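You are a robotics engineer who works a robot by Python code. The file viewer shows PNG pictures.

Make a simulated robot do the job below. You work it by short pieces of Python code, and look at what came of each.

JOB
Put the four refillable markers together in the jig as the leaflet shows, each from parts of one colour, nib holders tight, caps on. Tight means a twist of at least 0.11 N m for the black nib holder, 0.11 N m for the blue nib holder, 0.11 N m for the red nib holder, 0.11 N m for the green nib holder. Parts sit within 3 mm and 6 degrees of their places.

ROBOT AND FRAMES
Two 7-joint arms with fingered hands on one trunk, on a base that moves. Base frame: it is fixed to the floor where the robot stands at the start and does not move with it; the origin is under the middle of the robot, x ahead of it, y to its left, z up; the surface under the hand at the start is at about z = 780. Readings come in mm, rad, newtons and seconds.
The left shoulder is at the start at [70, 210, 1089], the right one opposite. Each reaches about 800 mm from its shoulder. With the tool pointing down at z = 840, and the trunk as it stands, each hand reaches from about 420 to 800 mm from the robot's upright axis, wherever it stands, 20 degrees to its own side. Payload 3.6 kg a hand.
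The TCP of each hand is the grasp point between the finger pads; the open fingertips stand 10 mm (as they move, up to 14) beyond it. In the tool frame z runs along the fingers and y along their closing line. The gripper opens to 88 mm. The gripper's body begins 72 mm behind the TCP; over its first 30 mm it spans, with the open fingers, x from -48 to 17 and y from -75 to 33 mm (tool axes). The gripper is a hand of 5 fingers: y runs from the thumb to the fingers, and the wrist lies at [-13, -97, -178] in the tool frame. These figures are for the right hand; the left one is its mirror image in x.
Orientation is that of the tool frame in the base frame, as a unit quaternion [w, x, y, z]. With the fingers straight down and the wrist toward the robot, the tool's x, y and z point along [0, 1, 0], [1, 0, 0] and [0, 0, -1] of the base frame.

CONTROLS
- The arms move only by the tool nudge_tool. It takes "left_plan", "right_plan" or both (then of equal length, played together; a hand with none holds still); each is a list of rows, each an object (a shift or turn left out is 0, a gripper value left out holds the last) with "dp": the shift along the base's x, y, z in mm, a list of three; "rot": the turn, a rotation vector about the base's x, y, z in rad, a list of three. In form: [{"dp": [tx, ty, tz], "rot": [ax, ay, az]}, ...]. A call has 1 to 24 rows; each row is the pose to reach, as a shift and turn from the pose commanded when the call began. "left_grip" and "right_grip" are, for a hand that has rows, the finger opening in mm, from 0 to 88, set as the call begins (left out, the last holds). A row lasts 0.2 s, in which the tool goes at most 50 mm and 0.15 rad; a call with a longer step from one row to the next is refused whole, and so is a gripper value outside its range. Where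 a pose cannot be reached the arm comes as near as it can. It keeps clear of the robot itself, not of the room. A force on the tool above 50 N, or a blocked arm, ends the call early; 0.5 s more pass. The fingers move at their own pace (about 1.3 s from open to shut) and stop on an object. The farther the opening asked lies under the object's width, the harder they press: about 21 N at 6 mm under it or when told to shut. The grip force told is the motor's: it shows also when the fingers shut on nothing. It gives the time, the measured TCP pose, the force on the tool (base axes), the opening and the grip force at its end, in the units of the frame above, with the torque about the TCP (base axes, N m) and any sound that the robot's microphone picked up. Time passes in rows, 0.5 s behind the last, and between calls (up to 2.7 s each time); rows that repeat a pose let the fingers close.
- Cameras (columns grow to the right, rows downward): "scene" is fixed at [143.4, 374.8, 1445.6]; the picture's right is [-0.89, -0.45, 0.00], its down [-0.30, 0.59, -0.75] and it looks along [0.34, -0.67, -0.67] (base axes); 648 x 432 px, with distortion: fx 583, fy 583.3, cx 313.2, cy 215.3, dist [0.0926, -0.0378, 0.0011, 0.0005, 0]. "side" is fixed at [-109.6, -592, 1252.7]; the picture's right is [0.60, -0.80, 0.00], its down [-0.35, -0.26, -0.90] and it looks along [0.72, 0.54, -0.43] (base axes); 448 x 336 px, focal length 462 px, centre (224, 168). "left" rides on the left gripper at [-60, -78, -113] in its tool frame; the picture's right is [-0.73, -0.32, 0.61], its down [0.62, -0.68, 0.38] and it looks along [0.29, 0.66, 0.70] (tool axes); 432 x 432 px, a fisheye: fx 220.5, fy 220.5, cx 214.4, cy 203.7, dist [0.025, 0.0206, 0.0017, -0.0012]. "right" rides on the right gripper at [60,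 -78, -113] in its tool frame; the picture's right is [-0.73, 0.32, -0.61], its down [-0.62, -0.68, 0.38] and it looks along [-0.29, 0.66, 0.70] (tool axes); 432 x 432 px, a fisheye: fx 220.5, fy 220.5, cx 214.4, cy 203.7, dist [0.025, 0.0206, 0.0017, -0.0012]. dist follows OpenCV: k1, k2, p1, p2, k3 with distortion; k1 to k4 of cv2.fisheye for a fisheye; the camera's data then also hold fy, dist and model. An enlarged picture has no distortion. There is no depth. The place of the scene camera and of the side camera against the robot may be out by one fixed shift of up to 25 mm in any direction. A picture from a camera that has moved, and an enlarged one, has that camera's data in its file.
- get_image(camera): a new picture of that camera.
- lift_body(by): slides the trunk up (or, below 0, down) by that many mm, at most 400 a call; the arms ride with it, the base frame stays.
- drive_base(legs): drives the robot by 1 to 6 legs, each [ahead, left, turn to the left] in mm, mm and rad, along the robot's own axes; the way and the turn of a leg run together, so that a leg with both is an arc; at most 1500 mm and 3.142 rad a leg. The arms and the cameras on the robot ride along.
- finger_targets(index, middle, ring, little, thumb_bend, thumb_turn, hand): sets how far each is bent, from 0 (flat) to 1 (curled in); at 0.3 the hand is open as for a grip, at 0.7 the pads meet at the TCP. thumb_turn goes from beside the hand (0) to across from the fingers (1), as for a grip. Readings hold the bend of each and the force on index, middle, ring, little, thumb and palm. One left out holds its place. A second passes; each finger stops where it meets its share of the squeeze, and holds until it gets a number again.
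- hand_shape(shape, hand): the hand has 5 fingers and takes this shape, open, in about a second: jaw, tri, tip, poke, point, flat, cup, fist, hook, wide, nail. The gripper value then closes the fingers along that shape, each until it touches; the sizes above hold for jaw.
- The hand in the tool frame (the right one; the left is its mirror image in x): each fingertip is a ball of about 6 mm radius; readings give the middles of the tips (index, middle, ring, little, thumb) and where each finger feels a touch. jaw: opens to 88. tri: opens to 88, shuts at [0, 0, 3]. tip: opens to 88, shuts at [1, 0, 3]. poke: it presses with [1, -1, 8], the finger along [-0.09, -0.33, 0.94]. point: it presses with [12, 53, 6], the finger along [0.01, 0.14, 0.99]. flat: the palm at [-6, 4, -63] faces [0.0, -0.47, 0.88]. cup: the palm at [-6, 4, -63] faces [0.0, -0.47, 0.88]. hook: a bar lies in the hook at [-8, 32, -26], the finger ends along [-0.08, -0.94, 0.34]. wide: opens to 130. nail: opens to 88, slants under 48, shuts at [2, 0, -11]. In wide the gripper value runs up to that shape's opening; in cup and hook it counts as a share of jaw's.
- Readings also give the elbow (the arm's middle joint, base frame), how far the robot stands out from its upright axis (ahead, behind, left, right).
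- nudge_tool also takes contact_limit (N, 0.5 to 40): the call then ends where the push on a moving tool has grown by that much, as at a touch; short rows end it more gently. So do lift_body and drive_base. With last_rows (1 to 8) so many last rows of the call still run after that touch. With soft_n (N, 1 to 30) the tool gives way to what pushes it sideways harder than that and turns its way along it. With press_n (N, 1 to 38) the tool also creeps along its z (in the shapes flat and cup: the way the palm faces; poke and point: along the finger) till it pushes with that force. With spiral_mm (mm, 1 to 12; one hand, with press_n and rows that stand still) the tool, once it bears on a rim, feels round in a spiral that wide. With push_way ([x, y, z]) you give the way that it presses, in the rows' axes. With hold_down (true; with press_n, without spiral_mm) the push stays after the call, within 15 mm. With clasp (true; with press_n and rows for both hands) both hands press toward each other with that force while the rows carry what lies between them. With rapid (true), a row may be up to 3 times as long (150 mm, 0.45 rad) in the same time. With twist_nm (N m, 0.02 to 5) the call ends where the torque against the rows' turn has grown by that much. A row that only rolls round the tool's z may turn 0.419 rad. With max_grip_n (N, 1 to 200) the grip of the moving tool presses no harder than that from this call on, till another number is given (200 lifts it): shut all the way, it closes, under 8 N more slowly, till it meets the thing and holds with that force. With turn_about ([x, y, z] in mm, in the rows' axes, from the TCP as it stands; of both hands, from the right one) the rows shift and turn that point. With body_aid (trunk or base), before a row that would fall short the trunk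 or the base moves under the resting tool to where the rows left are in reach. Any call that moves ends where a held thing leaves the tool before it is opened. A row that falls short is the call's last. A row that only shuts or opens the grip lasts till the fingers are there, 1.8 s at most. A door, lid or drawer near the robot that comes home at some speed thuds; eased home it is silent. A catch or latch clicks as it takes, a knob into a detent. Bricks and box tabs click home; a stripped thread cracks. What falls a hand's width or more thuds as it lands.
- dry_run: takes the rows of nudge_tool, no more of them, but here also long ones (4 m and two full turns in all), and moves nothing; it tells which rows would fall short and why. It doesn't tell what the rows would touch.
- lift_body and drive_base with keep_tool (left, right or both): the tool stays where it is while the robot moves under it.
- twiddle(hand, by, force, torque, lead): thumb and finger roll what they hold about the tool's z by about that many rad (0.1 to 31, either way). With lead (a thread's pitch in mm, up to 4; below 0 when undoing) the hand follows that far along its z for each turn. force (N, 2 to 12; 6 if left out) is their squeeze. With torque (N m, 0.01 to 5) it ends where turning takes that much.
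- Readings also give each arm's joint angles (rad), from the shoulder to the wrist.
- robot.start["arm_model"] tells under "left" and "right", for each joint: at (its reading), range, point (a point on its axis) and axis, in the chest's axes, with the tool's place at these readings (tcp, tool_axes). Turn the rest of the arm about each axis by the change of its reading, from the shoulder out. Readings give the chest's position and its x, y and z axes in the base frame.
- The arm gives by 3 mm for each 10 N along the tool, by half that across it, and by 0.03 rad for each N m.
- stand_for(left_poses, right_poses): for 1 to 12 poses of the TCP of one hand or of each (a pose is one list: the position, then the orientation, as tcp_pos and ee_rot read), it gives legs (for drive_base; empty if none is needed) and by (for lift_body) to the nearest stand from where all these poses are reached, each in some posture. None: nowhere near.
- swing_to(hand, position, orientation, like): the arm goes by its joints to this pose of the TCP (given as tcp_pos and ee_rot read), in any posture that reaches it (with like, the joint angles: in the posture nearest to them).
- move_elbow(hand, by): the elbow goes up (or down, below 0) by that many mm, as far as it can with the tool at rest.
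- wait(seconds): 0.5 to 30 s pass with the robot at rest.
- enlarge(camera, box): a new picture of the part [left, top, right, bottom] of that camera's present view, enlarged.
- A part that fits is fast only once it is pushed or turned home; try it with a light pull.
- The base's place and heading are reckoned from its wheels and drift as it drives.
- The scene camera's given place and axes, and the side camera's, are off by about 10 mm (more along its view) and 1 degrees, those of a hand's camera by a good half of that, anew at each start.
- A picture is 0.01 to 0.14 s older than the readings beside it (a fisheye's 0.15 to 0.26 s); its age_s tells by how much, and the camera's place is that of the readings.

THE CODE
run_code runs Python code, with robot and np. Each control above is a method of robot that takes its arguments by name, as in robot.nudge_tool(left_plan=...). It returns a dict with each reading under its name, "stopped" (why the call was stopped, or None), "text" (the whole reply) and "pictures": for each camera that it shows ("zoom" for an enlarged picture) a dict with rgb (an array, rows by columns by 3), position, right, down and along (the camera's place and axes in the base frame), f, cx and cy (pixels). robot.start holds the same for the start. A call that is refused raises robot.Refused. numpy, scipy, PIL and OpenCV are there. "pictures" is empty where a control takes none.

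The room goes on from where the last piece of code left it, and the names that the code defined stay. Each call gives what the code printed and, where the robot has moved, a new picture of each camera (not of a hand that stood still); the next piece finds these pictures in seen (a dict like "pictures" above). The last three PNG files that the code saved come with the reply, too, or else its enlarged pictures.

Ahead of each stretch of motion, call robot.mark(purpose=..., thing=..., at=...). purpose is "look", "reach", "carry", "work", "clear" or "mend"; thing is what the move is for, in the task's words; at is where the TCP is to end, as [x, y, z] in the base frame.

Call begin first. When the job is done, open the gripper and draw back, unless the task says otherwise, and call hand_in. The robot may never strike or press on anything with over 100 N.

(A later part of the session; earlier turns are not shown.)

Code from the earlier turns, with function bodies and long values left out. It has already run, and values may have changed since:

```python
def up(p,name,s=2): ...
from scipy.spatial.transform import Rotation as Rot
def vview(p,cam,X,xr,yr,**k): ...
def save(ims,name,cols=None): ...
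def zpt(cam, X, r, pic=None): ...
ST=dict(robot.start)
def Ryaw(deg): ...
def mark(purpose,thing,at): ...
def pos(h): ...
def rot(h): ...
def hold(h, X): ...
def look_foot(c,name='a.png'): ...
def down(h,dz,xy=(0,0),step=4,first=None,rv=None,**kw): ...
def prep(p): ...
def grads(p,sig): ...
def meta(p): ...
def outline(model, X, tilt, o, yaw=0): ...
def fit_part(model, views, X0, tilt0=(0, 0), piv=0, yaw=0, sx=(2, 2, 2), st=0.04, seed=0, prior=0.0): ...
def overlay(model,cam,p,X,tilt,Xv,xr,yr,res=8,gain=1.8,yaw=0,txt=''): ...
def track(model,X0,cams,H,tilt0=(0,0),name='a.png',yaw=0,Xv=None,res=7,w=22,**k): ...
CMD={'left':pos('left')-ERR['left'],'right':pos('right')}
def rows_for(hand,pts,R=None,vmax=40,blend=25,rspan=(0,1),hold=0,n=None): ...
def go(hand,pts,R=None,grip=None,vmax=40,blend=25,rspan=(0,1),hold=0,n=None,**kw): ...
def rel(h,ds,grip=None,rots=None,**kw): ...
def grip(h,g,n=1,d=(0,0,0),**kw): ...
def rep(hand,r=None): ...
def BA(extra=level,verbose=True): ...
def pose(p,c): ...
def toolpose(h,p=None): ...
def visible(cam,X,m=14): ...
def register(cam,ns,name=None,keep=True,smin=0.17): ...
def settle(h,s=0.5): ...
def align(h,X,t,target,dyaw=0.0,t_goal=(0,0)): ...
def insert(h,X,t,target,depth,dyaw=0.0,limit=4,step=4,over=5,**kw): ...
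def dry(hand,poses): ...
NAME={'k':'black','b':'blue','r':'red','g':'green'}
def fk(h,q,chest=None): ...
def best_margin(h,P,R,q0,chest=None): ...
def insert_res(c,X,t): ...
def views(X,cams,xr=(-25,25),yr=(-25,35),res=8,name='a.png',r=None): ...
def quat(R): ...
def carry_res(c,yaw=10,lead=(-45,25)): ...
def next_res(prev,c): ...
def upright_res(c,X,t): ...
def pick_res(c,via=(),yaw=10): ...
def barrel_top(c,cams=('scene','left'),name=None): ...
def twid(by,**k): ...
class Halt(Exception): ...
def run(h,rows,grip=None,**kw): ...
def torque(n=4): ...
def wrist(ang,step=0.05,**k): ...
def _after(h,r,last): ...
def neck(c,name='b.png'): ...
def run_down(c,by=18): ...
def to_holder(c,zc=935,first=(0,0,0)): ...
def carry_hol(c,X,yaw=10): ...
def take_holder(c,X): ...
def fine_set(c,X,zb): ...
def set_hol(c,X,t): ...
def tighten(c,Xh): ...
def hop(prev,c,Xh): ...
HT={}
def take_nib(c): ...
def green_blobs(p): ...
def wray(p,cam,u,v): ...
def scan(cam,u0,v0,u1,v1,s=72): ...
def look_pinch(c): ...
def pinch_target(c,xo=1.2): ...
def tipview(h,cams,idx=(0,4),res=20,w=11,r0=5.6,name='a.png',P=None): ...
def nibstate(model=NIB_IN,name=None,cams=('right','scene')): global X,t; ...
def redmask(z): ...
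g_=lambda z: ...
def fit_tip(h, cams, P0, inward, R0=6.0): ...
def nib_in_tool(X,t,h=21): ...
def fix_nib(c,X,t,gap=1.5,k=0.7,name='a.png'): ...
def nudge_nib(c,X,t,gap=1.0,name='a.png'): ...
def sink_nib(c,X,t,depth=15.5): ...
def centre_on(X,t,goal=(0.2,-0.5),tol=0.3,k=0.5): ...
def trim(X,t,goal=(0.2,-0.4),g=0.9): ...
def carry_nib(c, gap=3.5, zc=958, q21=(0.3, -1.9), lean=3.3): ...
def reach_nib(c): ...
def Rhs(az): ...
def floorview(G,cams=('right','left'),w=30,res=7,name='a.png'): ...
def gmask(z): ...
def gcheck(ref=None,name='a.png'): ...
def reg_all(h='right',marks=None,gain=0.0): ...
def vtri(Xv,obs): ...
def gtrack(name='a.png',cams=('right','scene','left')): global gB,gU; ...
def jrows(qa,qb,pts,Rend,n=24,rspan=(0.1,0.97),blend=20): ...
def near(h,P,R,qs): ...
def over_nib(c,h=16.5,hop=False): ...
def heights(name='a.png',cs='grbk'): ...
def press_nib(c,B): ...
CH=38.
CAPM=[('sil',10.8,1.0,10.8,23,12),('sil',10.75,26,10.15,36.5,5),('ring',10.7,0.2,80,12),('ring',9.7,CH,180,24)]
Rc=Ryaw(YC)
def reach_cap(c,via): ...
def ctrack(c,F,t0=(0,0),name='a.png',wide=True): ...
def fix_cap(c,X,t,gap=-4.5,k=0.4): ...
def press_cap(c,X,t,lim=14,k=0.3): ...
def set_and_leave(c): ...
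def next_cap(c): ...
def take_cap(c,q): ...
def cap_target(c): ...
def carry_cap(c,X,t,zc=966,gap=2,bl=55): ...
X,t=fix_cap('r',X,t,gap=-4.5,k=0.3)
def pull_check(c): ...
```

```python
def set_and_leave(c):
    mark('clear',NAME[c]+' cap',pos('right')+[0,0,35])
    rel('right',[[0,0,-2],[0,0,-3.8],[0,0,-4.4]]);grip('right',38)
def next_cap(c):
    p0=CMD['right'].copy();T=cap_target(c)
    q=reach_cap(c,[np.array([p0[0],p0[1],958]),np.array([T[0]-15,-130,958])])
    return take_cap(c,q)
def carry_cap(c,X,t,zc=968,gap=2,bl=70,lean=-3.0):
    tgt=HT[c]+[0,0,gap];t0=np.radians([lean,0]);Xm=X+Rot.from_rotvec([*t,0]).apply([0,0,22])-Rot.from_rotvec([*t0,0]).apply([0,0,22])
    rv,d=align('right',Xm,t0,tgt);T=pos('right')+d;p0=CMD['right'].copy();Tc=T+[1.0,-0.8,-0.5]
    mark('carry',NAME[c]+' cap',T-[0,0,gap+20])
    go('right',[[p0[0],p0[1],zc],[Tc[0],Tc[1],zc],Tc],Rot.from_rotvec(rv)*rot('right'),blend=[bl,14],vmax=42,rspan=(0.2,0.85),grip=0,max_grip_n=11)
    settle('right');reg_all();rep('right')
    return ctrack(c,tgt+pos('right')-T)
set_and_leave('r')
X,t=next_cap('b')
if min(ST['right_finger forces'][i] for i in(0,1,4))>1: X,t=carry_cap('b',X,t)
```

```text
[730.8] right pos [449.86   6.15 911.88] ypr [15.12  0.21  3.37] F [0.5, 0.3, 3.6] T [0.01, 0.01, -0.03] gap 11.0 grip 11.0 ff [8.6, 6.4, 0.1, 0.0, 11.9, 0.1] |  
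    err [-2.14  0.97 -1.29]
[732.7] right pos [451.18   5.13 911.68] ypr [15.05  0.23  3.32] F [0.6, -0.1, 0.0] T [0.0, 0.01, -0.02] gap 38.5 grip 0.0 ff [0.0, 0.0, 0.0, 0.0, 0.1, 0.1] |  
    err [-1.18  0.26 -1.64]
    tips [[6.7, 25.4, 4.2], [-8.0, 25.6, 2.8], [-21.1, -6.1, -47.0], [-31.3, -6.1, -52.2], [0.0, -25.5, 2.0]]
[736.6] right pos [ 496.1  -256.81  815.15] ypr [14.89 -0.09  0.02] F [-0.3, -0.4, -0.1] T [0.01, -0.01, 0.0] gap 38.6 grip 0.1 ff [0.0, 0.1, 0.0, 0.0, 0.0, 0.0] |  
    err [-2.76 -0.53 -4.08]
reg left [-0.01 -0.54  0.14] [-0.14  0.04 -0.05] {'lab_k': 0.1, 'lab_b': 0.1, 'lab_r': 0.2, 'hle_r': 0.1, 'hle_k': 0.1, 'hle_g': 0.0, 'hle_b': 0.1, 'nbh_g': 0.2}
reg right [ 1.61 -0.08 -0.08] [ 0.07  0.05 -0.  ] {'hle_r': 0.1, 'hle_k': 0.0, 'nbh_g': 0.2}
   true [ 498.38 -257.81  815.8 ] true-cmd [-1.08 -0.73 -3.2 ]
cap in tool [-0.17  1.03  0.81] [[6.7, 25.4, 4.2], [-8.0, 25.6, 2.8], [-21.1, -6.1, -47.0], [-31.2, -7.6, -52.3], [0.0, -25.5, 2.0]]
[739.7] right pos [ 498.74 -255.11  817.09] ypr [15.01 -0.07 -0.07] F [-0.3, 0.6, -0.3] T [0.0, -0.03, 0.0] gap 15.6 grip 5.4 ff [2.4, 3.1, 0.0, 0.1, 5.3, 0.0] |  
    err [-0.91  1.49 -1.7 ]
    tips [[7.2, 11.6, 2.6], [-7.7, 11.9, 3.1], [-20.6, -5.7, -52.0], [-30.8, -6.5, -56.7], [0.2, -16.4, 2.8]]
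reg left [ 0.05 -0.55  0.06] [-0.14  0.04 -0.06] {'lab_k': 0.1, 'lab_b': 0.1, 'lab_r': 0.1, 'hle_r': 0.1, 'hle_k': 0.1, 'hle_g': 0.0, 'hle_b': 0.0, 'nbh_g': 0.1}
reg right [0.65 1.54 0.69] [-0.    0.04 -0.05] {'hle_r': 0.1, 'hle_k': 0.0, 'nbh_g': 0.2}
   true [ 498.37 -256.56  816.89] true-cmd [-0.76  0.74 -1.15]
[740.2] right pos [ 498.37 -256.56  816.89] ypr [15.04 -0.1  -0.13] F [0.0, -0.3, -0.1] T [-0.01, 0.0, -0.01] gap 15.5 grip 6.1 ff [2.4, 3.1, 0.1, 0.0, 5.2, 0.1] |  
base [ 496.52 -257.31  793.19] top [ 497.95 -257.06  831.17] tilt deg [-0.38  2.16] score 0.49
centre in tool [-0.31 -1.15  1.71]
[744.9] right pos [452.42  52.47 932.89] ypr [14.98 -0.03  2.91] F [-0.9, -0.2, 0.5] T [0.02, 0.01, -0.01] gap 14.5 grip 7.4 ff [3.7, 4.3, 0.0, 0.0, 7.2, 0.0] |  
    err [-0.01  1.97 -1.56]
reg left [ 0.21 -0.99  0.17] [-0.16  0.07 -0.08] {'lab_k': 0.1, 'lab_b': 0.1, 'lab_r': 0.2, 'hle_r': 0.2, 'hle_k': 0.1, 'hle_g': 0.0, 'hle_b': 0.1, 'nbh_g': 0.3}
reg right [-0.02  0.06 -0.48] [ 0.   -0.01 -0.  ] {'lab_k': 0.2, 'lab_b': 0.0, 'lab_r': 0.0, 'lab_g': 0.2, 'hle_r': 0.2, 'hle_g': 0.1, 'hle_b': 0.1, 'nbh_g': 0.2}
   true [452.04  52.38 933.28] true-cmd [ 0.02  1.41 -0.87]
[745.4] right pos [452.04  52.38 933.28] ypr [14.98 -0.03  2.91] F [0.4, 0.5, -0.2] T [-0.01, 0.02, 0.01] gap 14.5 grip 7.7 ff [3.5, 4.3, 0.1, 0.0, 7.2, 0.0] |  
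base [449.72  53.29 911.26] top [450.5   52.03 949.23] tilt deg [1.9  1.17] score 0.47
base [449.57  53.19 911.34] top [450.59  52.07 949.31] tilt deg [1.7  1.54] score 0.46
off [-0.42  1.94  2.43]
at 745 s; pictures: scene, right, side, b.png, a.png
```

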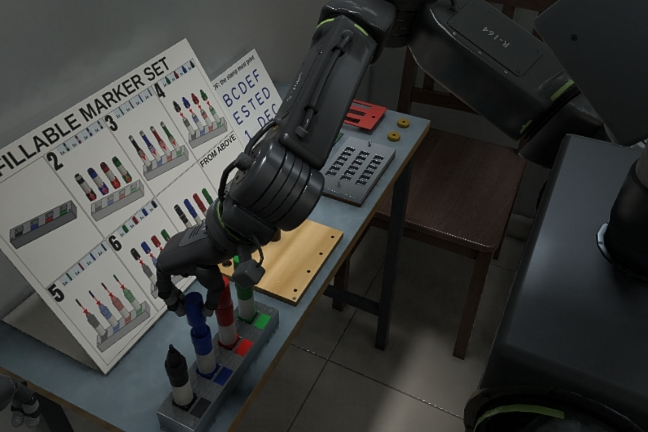

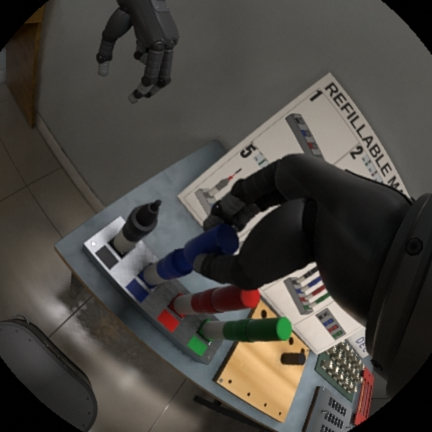

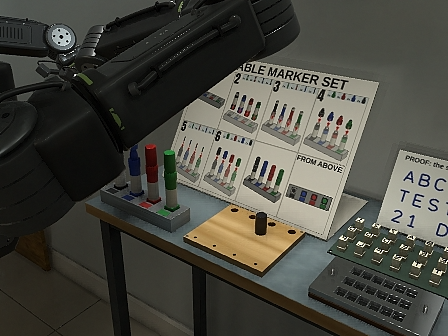

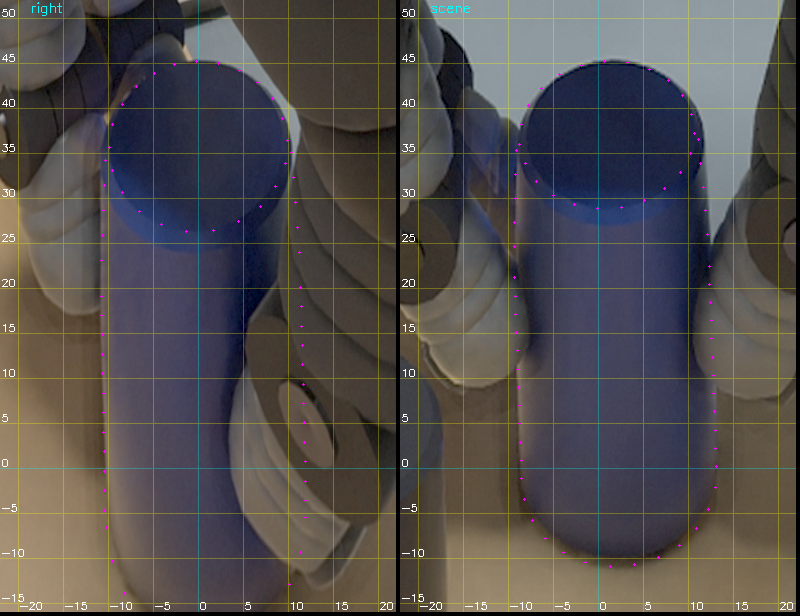

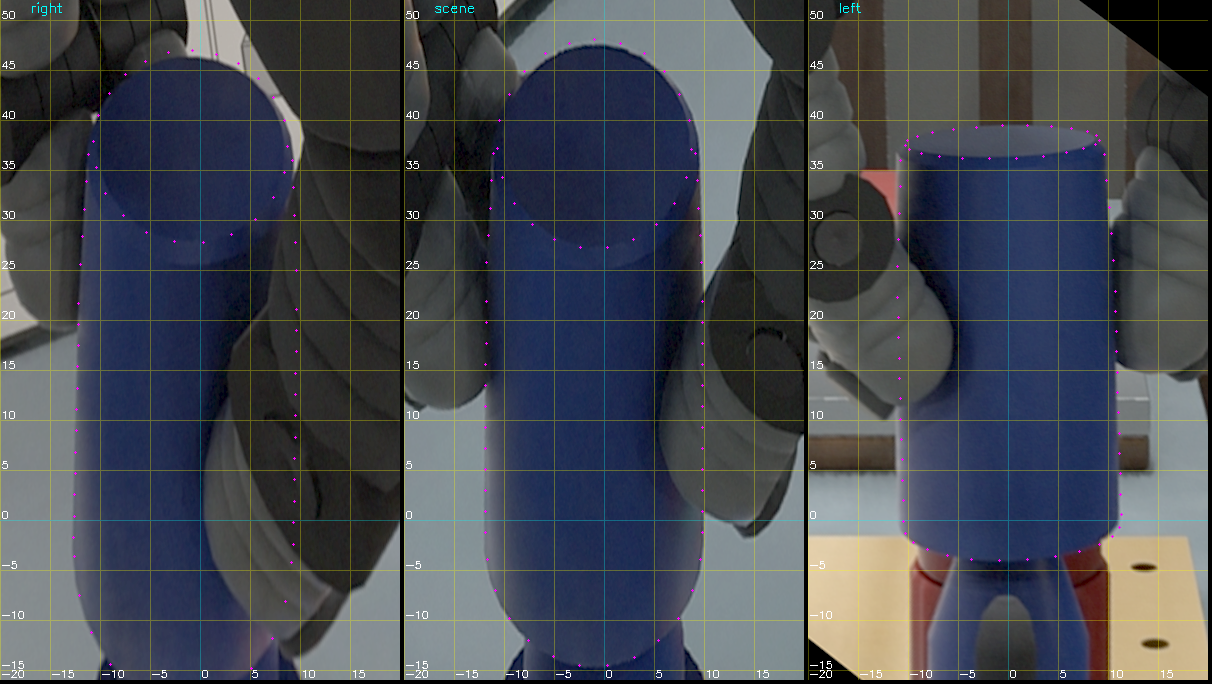

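```python
X,t=fix_cap('b',X,t,gap=-4.5,k=0.3)
if np.linalg.norm((X-HT['b'])[:2])<2 and np.degrees(np.linalg.norm(t))<3.5: h=press_cap('b',X,t)
```

```text
[746.5] right pos [451.48  50.56 926.38] ypr [14.98 -1.55  1.43] F [-0.1, 0.0, -0.2] T [-0.03, 0.04, 0.01] gap 14.8 grip 7.5 ff [3.8, 4.3, 0.1, 0.0, 7.4, 0.1] |  
    err [ 0.23  0.42 -0.59]
reg left [ 0.16 -0.96  0.22] [-0.16  0.07 -0.07] {'lab_k': 0.1, 'lab_b': 0.1, 'lab_r': 0.1, 'hle_r': 0.1, 'hle_k': 0.1, 'hle_g': 0.0, 'hle_b': 0.0, 'nbh_g': 0.3}
reg right [0.84 0.17 0.24] [ 0.08  0.01 -0.05] {'lab_k': 0.1, 'lab_b': 0.0, 'lab_r': 0.1, 'lab_g': 0.2, 'hle_r': 0.1, 'hle_g': 0.1, 'nbh_g': 0.2}
   true [452.43  50.32 926.24] true-cmd [ 0.57  0.22 -0.79]
base [450.63  50.62 903.98] top [450.62  49.92 941.97] tilt deg [ 1.05 -0.02] score 0.46
off [ 0.64 -0.64 -4.92]
[750.0] right pos [449.49  51.39 907.9 ] ypr [14.89 -1.63  0.18] F [0.0, 0.1, 10.0] T [-0.06, 0.06, 0.02] gap 14.7 grip 11.1 ff [5.8, 7.6, 0.1, 0.1, 11.8, 0.1] |  ['heard: snap']
    err [-1.36  0.13  3.4 ]
heard snap [0.0, 0.1, 10.0] [[8.1, 11.0, 3.2], [-6.4, 12.0, 2.9], [0.2, -15.8, 1.3]]
reg left [ 0.17 -1.05  0.18] [-0.15  0.07 -0.07] {'lab_k': 0.1, 'lab_b': 0.1, 'lab_r': 0.1, 'hle_r': 0.2, 'hle_k': 0.1, 'hle_g': 0.0, 'hle_b': 0.0, 'nbh_g': 0.3}
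reg right [ 0.86 -0.4  -0.19] [ 0.17  0.   -0.1 ] {'lab_k': 0.1, 'lab_b': 0.1, 'lab_r': 0.1, 'lab_g': 0.3, 'hle_r': 0.1, 'hle_g': 0.2, 'nbh_g': 0.0}
   true [450.2   51.56 908.84] true-cmd [-1.2   0.34  4.29]
[750.5] right pos [450.2   51.56 908.84] ypr [15.06 -1.7   0.18] F [0.3, 0.7, 9.2] T [-0.01, 0.04, 0.03] gap 14.8 grip 10.5 ff [5.9, 7.6, 0.0, 0.0, 11.9, 0.1] |
at 751 s; pictures: scene, right, side, a.png, b.png
```

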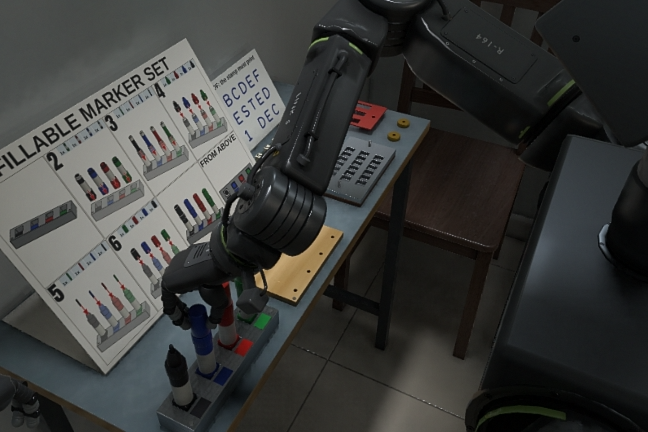

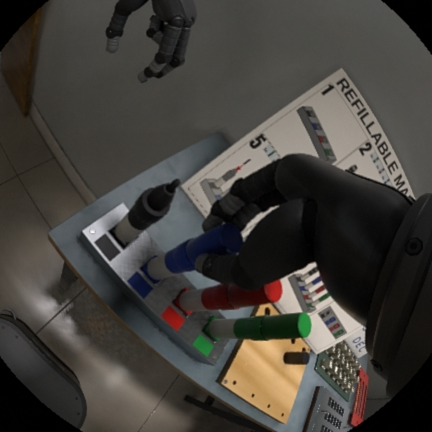

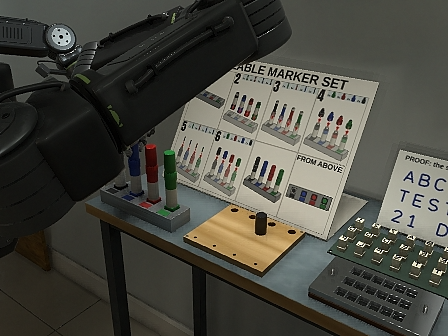

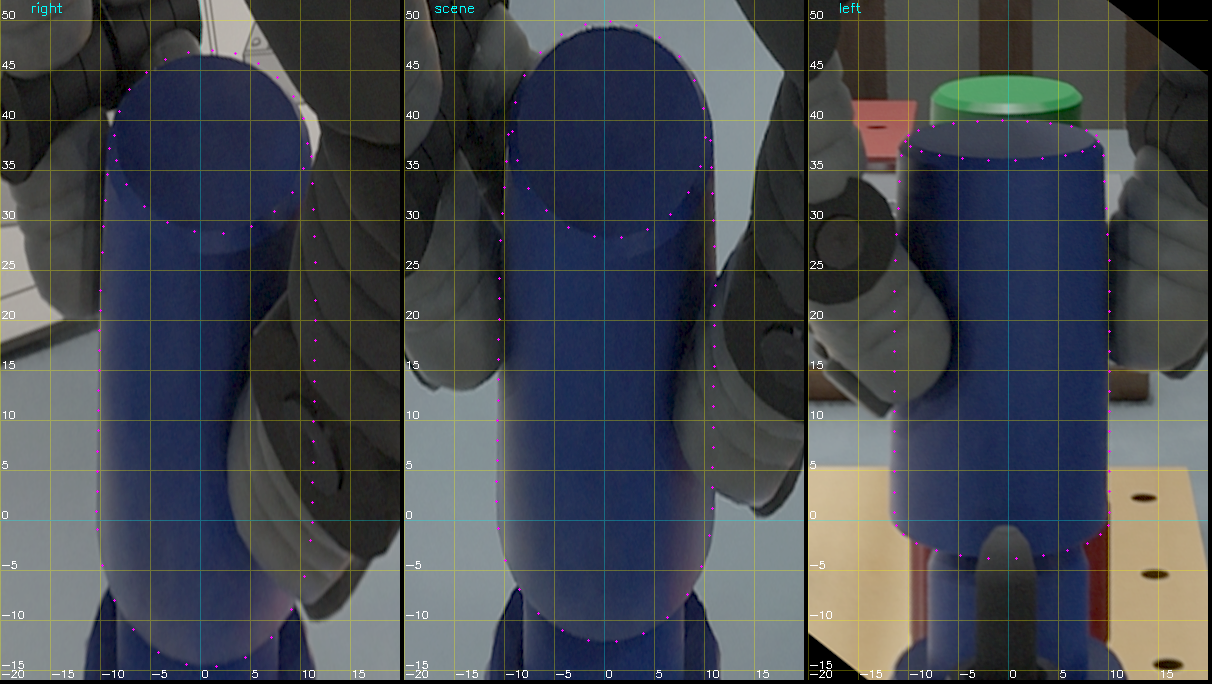

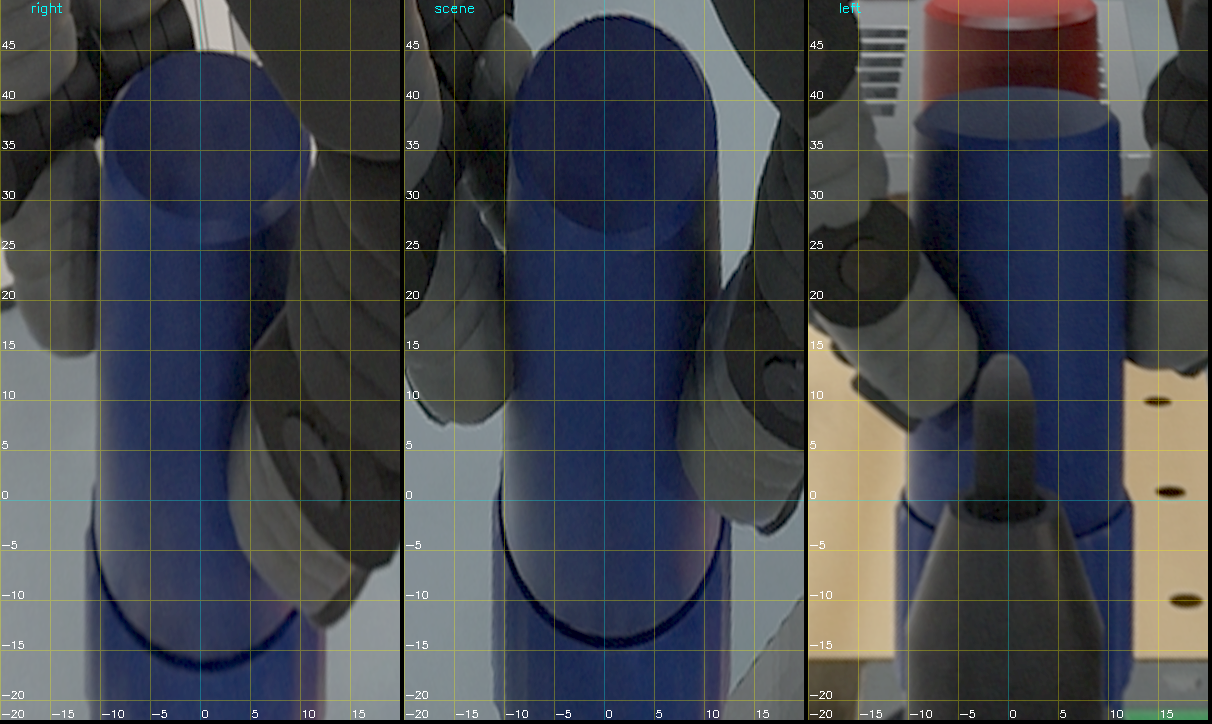

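```python
pull_check('b')
```

```text
7.6
[751.5] right pos [449.62  51.72 911.64] ypr [15.03 -1.44  0.12] F [0.6, 0.0, -0.5] T [-0.01, 0.03, 0.01] gap 14.0 grip 8.0 ff [3.4, 4.1, 0.0, 0.0, 7.1, 0.0] |  
    err [-1.69  1.09 -0.43]
reg left [ 0.13 -0.95  0.17] [-0.16  0.07 -0.08] {'lab_k': 0.1, 'lab_b': 0.1, 'lab_r': 0.1, 'hle_r': 0.2, 'hle_k': 0.1, 'hle_g': 0.0, 'hle_b': 0.0, 'nbh_g': 0.2}
reg right [ 0.68 -0.   -0.12] [ 0.05  0.03 -0.04] {'lab_k': 0.1, 'lab_b': 0.1, 'lab_r': 0.0, 'lab_g': 0.2, 'hle_r': 0.2, 'hle_g': 0.1, 'nbh_g': 0.1}
   true [450.09  51.39 912.33] true-cmd [-1.31  0.18  0.18]
at 752 s; pictures: scene, right, side, c.png
```

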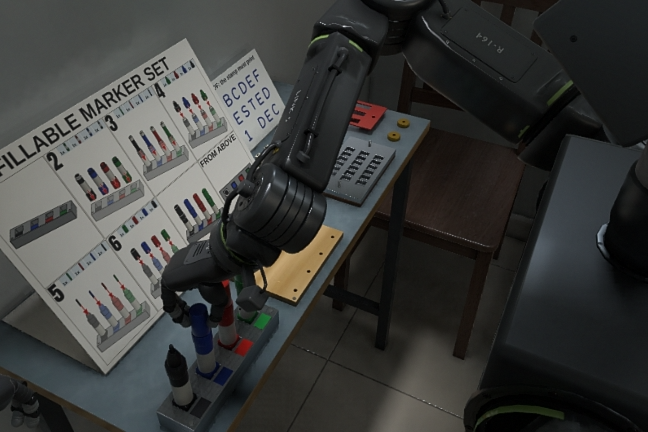

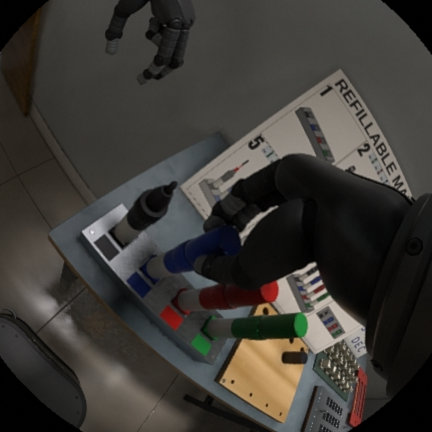

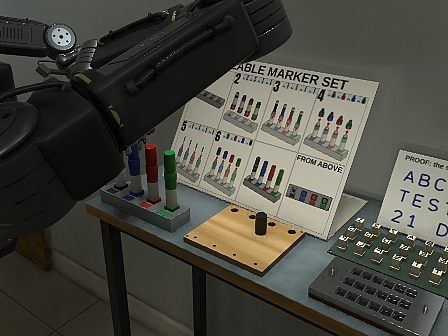

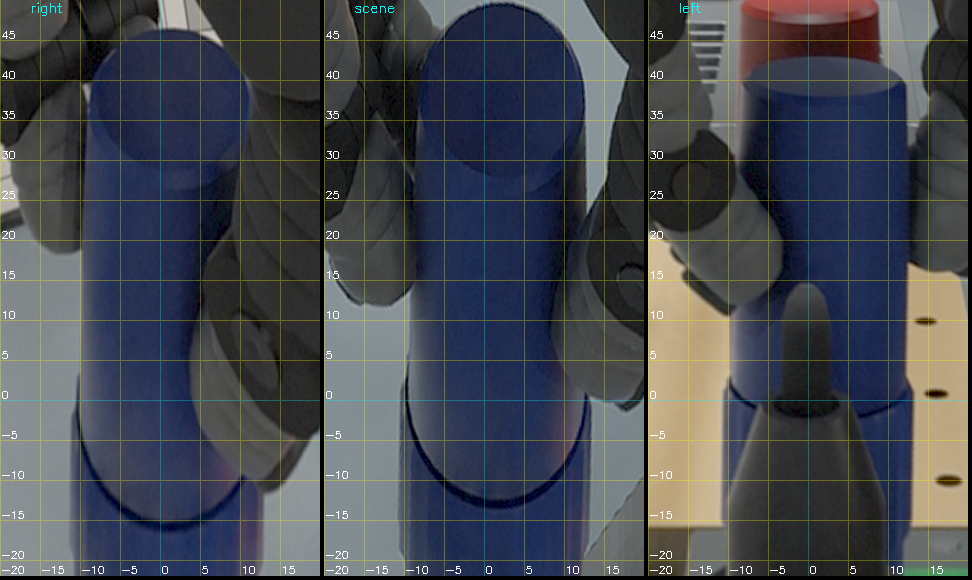

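```python
mark('clear','blue cap',pos('right')+[0,0,35])
rel('right',[[0.5,0,-1.5],[0.8,0,-2.6]]);grip('right',38)
X,t=next_cap('k')
if min(ST['right_finger forces'][i] for i in(0,1,4))>1: X,t=carry_cap('k',X,t,lean=-2.0)
```

```text
[752.8] right pos [451.78  52.4  910.48] ypr [15.   -1.54  0.14] F [1.0, 0.3, 1.1] T [-0.04, 0.03, -0.01] gap 15.1 grip 7.6 ff [4.2, 4.9, 0.1, 0.1, 7.8, 0.0] |  
    err [-1.06  0.98  1.04]
[754.2] right pos [451.27  51.14 909.89] ypr [15.02 -1.52  0.1 ] F [0.6, -0.3, -1.1] T [0.02, 0.0, 0.04] gap 36.5 grip 0.0 ff [0.1, 0.1, 0.0, 0.0, 0.0, 0.0] |  
    err [-0.92 -0.4   0.25]
    tips [[7.5, 24.2, 2.8], [-7.3, 25.0, 2.9], [-20.8, -6.4, -48.0], [-29.9, -6.4, -52.2], [0.1, -25.6, 3.2]]
[757.9] right pos [ 504.28 -209.78  819.38] ypr [14.89  0.07  0.19] F [0.4, 0.7, 0.7] T [0.0, -0.02, 0.01] gap 37.4 grip 0.1 ff [0.1, 0.1, 0.0, 0.1, 0.1, 0.0] |  
    err [-0.77  2.03  0.34]
reg left [ 0.38 -1.42 -0.21] [-0.1   0.12 -0.08] {'lab_k': 0.2, 'lab_b': 0.1, 'lab_r': 0.2, 'hle_r': 0.1, 'hle_k': 0.1, 'hle_g': 0.0, 'nbh_g': 0.1}
reg right [1.22 0.56 0.02] [-0.01  0.04 -0.03] {'hle_r': 0.0, 'hle_k': 0.0, 'nbh_g': 0.2}
   true [ 504.86 -211.21  819.87] true-cmd [0.16 0.91 0.87]
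cap in tool [-1.45 -0.58  4.87] [[6.8, 25.1, 2.8], [-7.3, 25.0, 2.9], [-21.4, -5.6, -45.8], [-31.0, -6.6, -52.3], [0.1, -25.6, 3.2]]
[760.8] right pos [ 505.12 -209.23  818.73] ypr [14.82  0.07  0.11] F [-0.4, 0.3, 0.5] T [0.0, 0.01, 0.02] gap 15.6 grip 6.1 ff [2.4, 3.7, 0.0, 0.0, 6.2, 0.0] |  
    err [-0.4   2.78 -0.2 ]
    tips [[7.3, 12.4, 3.3], [-8.4, 13.9, 2.8], [-21.4, -5.8, -52.4], [-30.0, -5.1, -58.6], [1.4, -14.1, 2.4]]
reg left [ 0.43 -1.42 -0.17] [-0.09  0.11 -0.09] {'lab_k': 0.1, 'lab_b': 0.2, 'lab_r': 0.2, 'hle_r': 0.1, 'hle_k': 0.1, 'hle_g': 0.0, 'hle_b': 0.0, 'nbh_g': 0.2}
reg right [ 1.43  0.12 -0.65] [ 0.02  0.04 -0.02] {'hle_r': 0.1, 'hle_k': 0.1, 'nbh_g': 0.3}
   true [ 505.41 -210.16  820.09] true-cmd [0.66 1.68 0.83]
[761.3] right pos [ 505.41 -210.16  820.09] ypr [14.83  0.02  0.09] F [0.7, 0.2, 0.1] T [-0.03, -0.04, 0.01] gap 15.0 grip 7.4 ff [2.9, 3.9, 0.0, 0.1, 6.5, 0.1] |  
base [ 505.31 -211.97  793.72] top [ 505.88 -210.64  831.69] tilt deg [-2.01  0.86] score 0.42
centre in tool [-1.07 -0.05  4.38]
[766.1] right pos [450.03  99.41 936.07] ypr [14.7  -0.03  2.04] F [0.2, 0.5, 0.0] T [0.03, 0.0, -0.03] gap 14.3 grip 11.0 ff [4.6, 7.1, 0.0, 0.0, 10.2, 0.1] |  
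    err [-0.43 -0.23 -0.26]
reg left [ 0.94 -0.47 -0.23] [-0.09  0.1  -0.06] {'lab_k': 0.2, 'lab_b': 0.1, 'lab_r': 0.1, 'hle_r': 0.3, 'hle_k': 0.1, 'hle_g': 0.1, 'hle_b': 0.3, 'nbh_g': 0.2}
reg right [ 0.35 -0.05 -0.05] [ 0.05 -0.01 -0.01] {'lab_k': 0.2, 'lab_b': 0.0, 'lab_r': 0.1, 'lab_g': 0.3, 'hle_k': 0.1, 'hle_b': 0.1, 'nbh_g': 0.1}
   true [450.46  99.24 936.35] true-cmd [-0.28 -0.14 -0.55]
[766.6] right pos [450.46  99.24 936.35] ypr [14.73 -0.05  2.08] F [-0.4, 0.1, -0.9] T [0.01, 0.01, 0.0] gap 14.4 grip 10.5 ff [4.8, 7.7, 0.0, 0.1, 10.7, 0.0] |  
base [449.98  99.66 910.59] top [451.55  96.6  948.43] tilt deg [4.62 2.37] score 0.46
base [450.03  99.72 910.47] top [451.88  96.03 948.24] tilt deg [5.58 2.79] score 0.45
off [0.07 0.42 1.49]
at 767 s; pictures: scene, right, side, b.png, a.png
```

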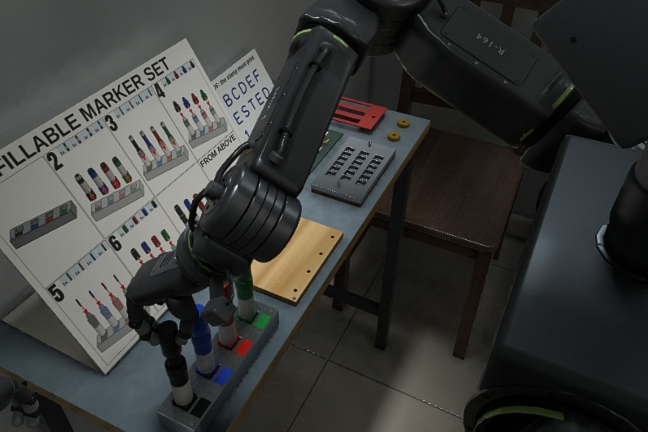

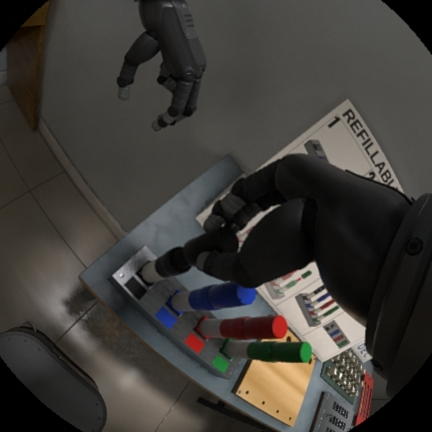

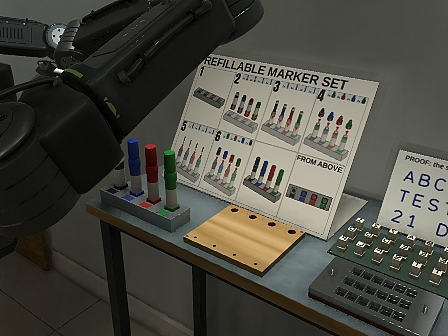

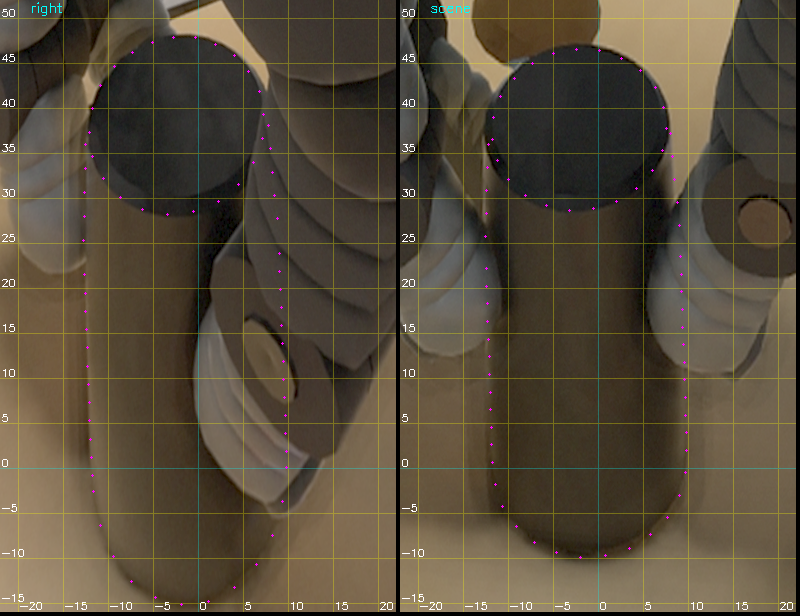

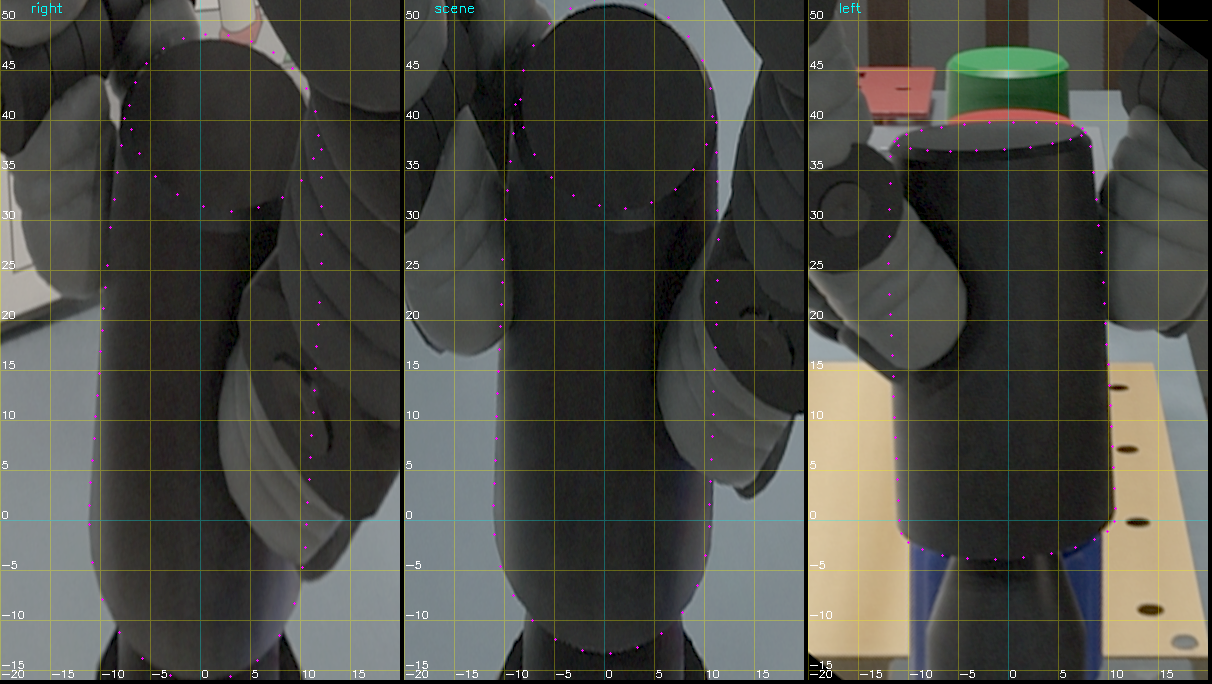

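```python
X,t=fix_cap('k',X,t,gap=-4.5,k=0.3)
if np.linalg.norm((X-HT['k'])[:2])<2 and np.degrees(np.linalg.norm(t))<3.5: h=press_cap('k',X,t)
```

```text
[767.7] right pos [447.7  101.9  930.13] ypr [14.71 -3.01 -3.37] F [0.4, 0.2, -0.3] T [0.02, -0.01, -0.01] gap 14.6 grip 10.9 ff [5.0, 7.9, 0.0, 0.0, 10.7, 0.1] |  
    err [-1.74  0.41 -0.44]
reg left [ 0.87 -0.66 -0.18] [-0.12  0.13 -0.07] {'lab_k': 0.2, 'lab_b': 0.1, 'lab_r': 0.1, 'hle_r': 0.1, 'hle_k': 0.1, 'hle_g': 0.1, 'hle_b': 0.1, 'nbh_g': 0.2}
reg right [1.23 0.62 0.19] [ 0.04  0.02 -0.05] {'lab_k': 0.0, 'lab_b': 0.1, 'lab_r': 0.1, 'lab_g': 0.2, 'nbh_g': 0.3}
   true [448.14 100.69 930.51] true-cmd [-1.2  -0.74 -0.15]
base [449.24  98.33 904.68] top [447.66  99.2  942.63] tilt deg [-1.31 -2.39] score 0.44
off [-0.73 -0.97 -4.3 ]
[771.6] right pos [450.55 102.57 914.7 ] ypr [14.79 -0.51 -1.97] F [-0.2, -0.1, 5.4] T [-0.02, 0.0, -0.01] gap 14.6 grip 11.2 ff [5.3, 8.3, 0.0, 0.0, 11.9, 0.0] | stopped in row 13 (right hand): the force on the tool changed by as much as was asked ['heard: snap']
    err [-0.21  0.94  0.  ]
heard snap [-0.2, -0.1, 5.4] [[7.4, 11.3, 1.9], [-7.0, 12.9, 2.3], [0.1, -15.8, 2.7]]
reg left [ 0.53 -0.27 -0.35] [-0.07  0.18 -0.06] {'lab_k': 0.1, 'lab_b': 0.1, 'lab_r': 0.1, 'hle_r': 0.3, 'hle_k': 0.1, 'hle_g': 0.1}
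reg right [ 0.57 -0.04  0.16] [ 0.1   0.01 -0.05] {'lab_k': 0.1, 'lab_b': 0.0, 'lab_r': 0.0, 'lab_g': 0.3, 'nbh_g': 0.2}
   true [450.03 101.22 914.21] true-cmd [-0.75 -0.37  0.15]
[772.1] right pos [450.03 101.22 914.21] ypr [14.88 -0.67 -1.95] F [0.0, 0.7, 4.7] T [0.01, 0.03, 0.01] gap 13.6 grip 11.3 ff [4.8, 6.8, 0.1, 0.0, 10.6, 0.0] |
at 772 s; pictures: scene, right, side, a.png, b.png
```

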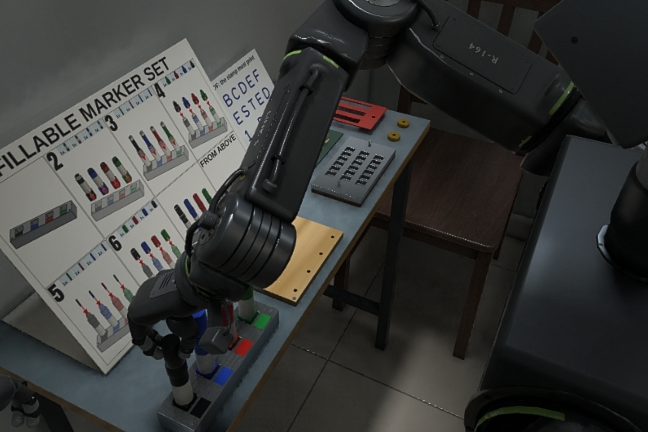

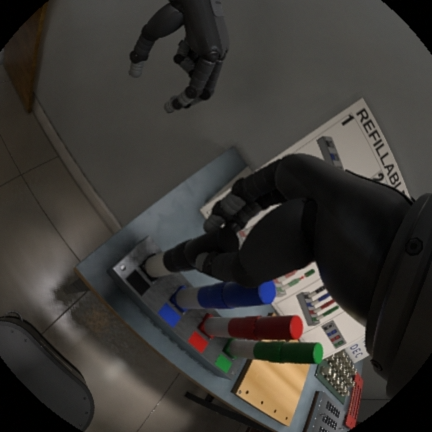

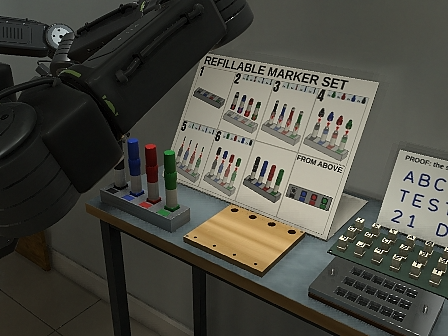

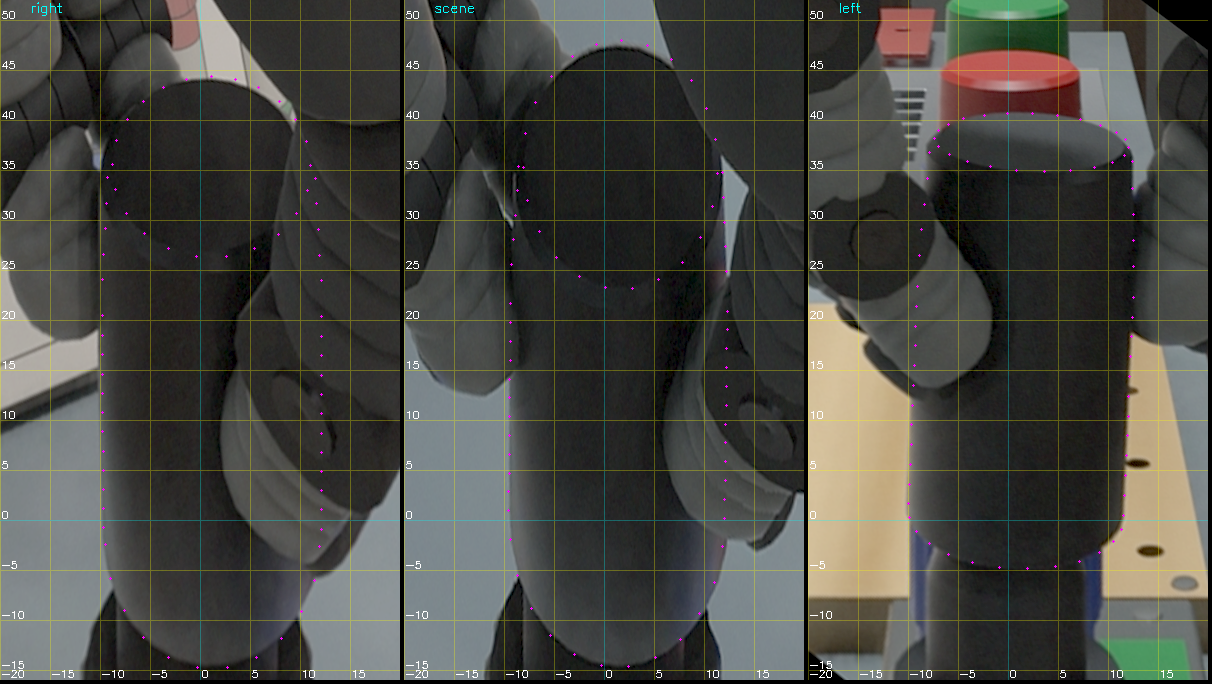

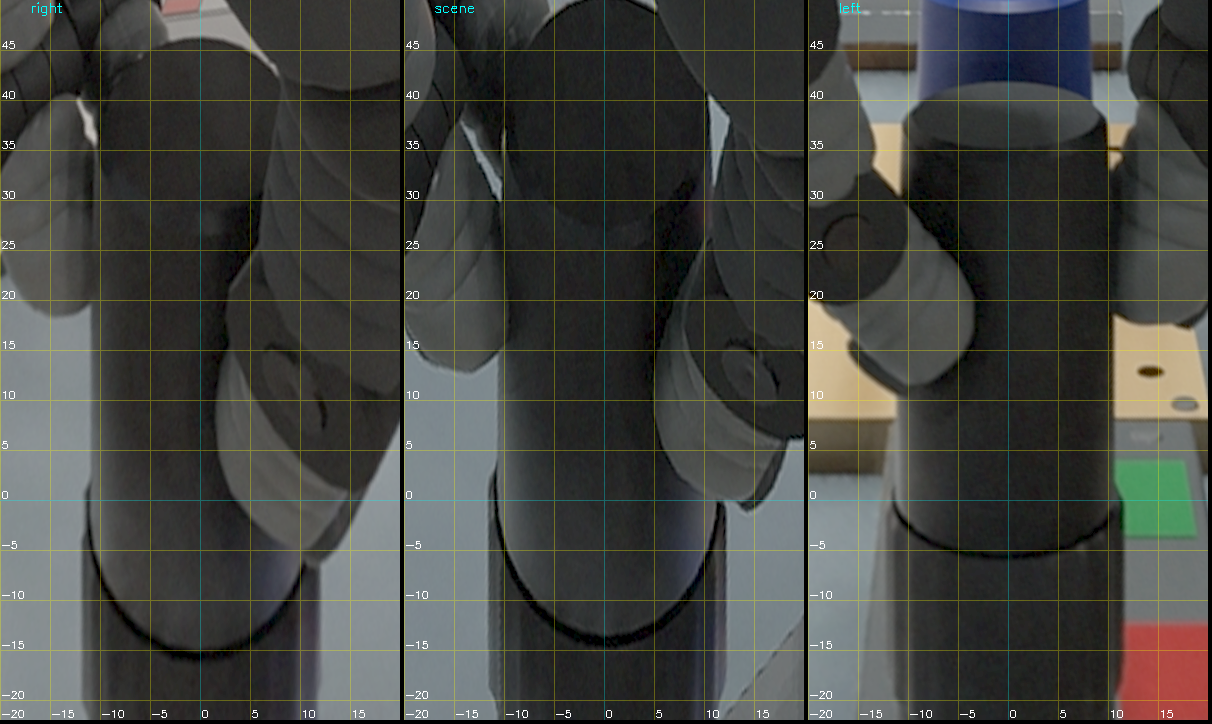

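```python
pull_check('k')
```

```text
5.35
[773.0] right pos [450.23 102.22 918.34] ypr [14.82 -0.39 -2.02] F [0.0, -0.7, 0.0] T [0.03, -0.01, -0.01] gap 12.8 grip 10.8 ff [4.5, 6.3, 0.1, 0.1, 10.1, 0.0] |  
    err [-0.22  0.27 -0.93]
reg left [ 0.82 -0.62 -0.27] [-0.12  0.11 -0.06] {'lab_k': 0.1, 'lab_b': 0.1, 'lab_r': 0.2, 'hle_r': 0.2, 'hle_k': 0.1, 'hle_g': 0.1, 'nbh_g': 0.2}
reg right [0.73 1.6  0.28] [ 0.07 -0.01 -0.06] {'lab_k': 0.0, 'lab_b': 0.1, 'lab_r': 0.1, 'lab_g': 0.3, 'nbh_g': 0.4}
   true [450.32 100.6  918.1 ] true-cmd [-0.46 -0.99 -1.31]
at 773 s; pictures: scene, right, side, c.png
```

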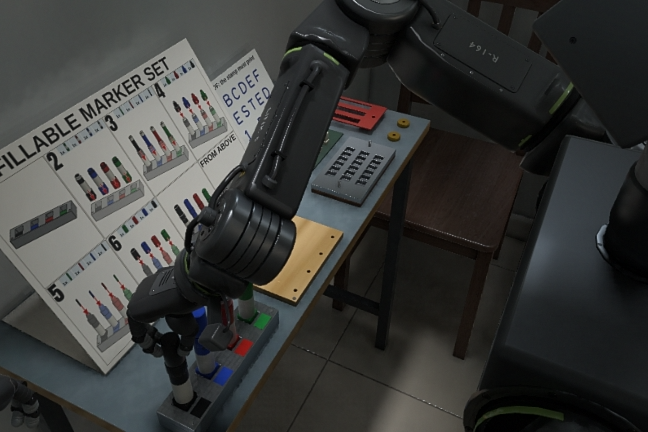

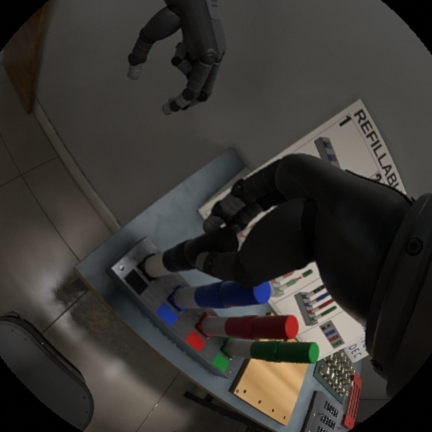

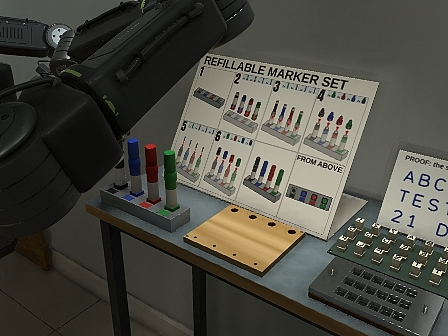

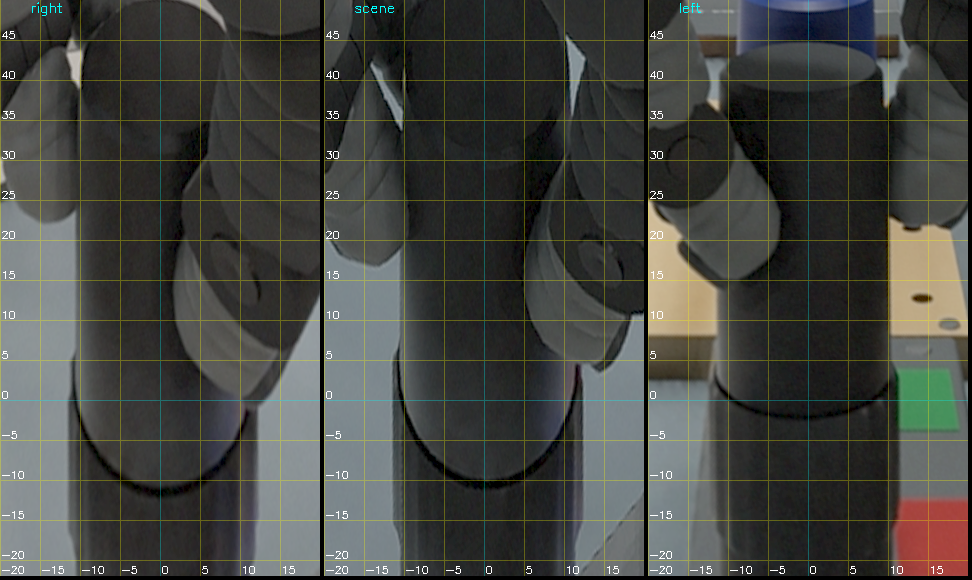

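```python
END=np.array([400,-220,1010.])
mark('clear','black cap',END)
rel('right',[[0,0,-2],[0,0,-3.6],[0,0,-4.2]]);grip('right',40)
p0=CMD['right'].copy()
rows=rows_for('right',[[p0[0],p0[1],1000],END],Ryaw(15),vmax=42,blend=45,rspan=(0.2,0.9))
print(robot.dry_run(right_plan=rows)['text'].split('\n')[0])
run('right',rows,grip=52)
settle('right');reg_all()
ims=[]
for c in 'kbrg':
    Xc_,tc_=track(CAPM,np.r_[HT[c][:2],889],['scene','left','right'] if visible('right',HT[c],30) else ['scene','left'],CH,piv=19,sx=(.6,.6,.4),st=0.012,name=None);print(c,'cap base off',Xc_-np.r_[HT[c][:2],889])
    ims.append(vview(zpt('scene',np.r_[HT[c][:2],865],85),'scene',np.r_[HT[c][:2],865],(-30,30),(-80,80),res=5,gain=1.8))
save(ims,'a.png')
up(robot.enlarge(camera='scene',box=[20,150,380,432])['pictures']['zoom'],'b.png',2)
```

```text
[774.3] right pos [449.83 101.31 914.76] ypr [14.82 -0.64 -2.03] F [0.4, 0.6, 1.7] T [0.0, 0.03, -0.05] gap 13.5 grip 10.9 ff [4.8, 6.2, 0.0, 0.0, 10.7, 0.0] |  
    err [-0.81  0.31 -0.57]
[776.1] right pos [450.12 102.39 912.8 ] ypr [14.82 -0.49 -2.04] F [0.0, 0.1, 0.3] T [-0.03, 0.04, 0.06] gap 39.3 grip 0.0 ff [0.1, 0.0, 0.1, 0.0, 0.0, 0.0] |  
    err [-0.82  0.36 -2.9 ]
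    tips [[8.3, 25.3, 2.7], [-6.8, 25.9, 3.4], [-20.8, -6.2, -46.4], [-30.6, -5.8, -53.3], [0.0, -26.6, 3.1]]
every row is in reach
[780.2] right pos [ 400.13 -220.08 1009.25] ypr [15.07  0.15  0.19] F [-0.1, 0.7, 0.0] T [0.0, -0.02, -0.03] gap 51.7 grip 0.1 ff [0.0, 0.1, 0.0, 0.0, 0.0, 0.1] |  
    err [-0.68 -0.34 -1.02]
reg left [ 0.32 -0.73 -0.77] [-0.01  0.08 -0.11] {'lab_k': 0.1, 'lab_b': 0.1, 'lab_r': 0.2, 'hle_r': 0.1, 'hle_k': 0.0, 'hle_g': 0.0, 'hle_b': 0.0, 'nbh_g': 0.1}
reg right [1.23 1.14 0.23] [ 0.    0.05 -0.14] {'lab_k': 0.2, 'lab_b': 0.1, 'lab_r': 0.1, 'lab_g': 0.1, 'hle_r': 0.1, 'hle_k': 0.0, 'hle_g': 0.0, 'hle_b': 0.2, 'nbh_g': 0.1}
   true [ 400.43 -221.79 1009.41] true-cmd [ 0.43 -1.79 -0.59]
base [450.09  98.4  888.76] top [449.27  99.35 926.74] tilt deg [-1.43 -1.23] score 0.56
k cap base off [ 0.12 -0.9  -0.24]
base [450.45  51.49 888.98] top [450.29  50.89 926.98] tilt deg [ 0.91 -0.25] score 0.52
b cap base off [ 0.46  0.24 -0.02]
base [449.83   3.23 889.16] top [449.94   2.67 927.15] tilt deg [0.84 0.17] score 0.53
r cap base off [-0.17 -0.17  0.16]
base [450.63 -45.1  888.62] top [450.2  -44.15 926.6 ] tilt deg [-1.44 -0.65] score 0.49
g cap base off [ 0.37 -0.12 -0.38]
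at 781 s; pictures: scene, right, side, a.png, b.png
```

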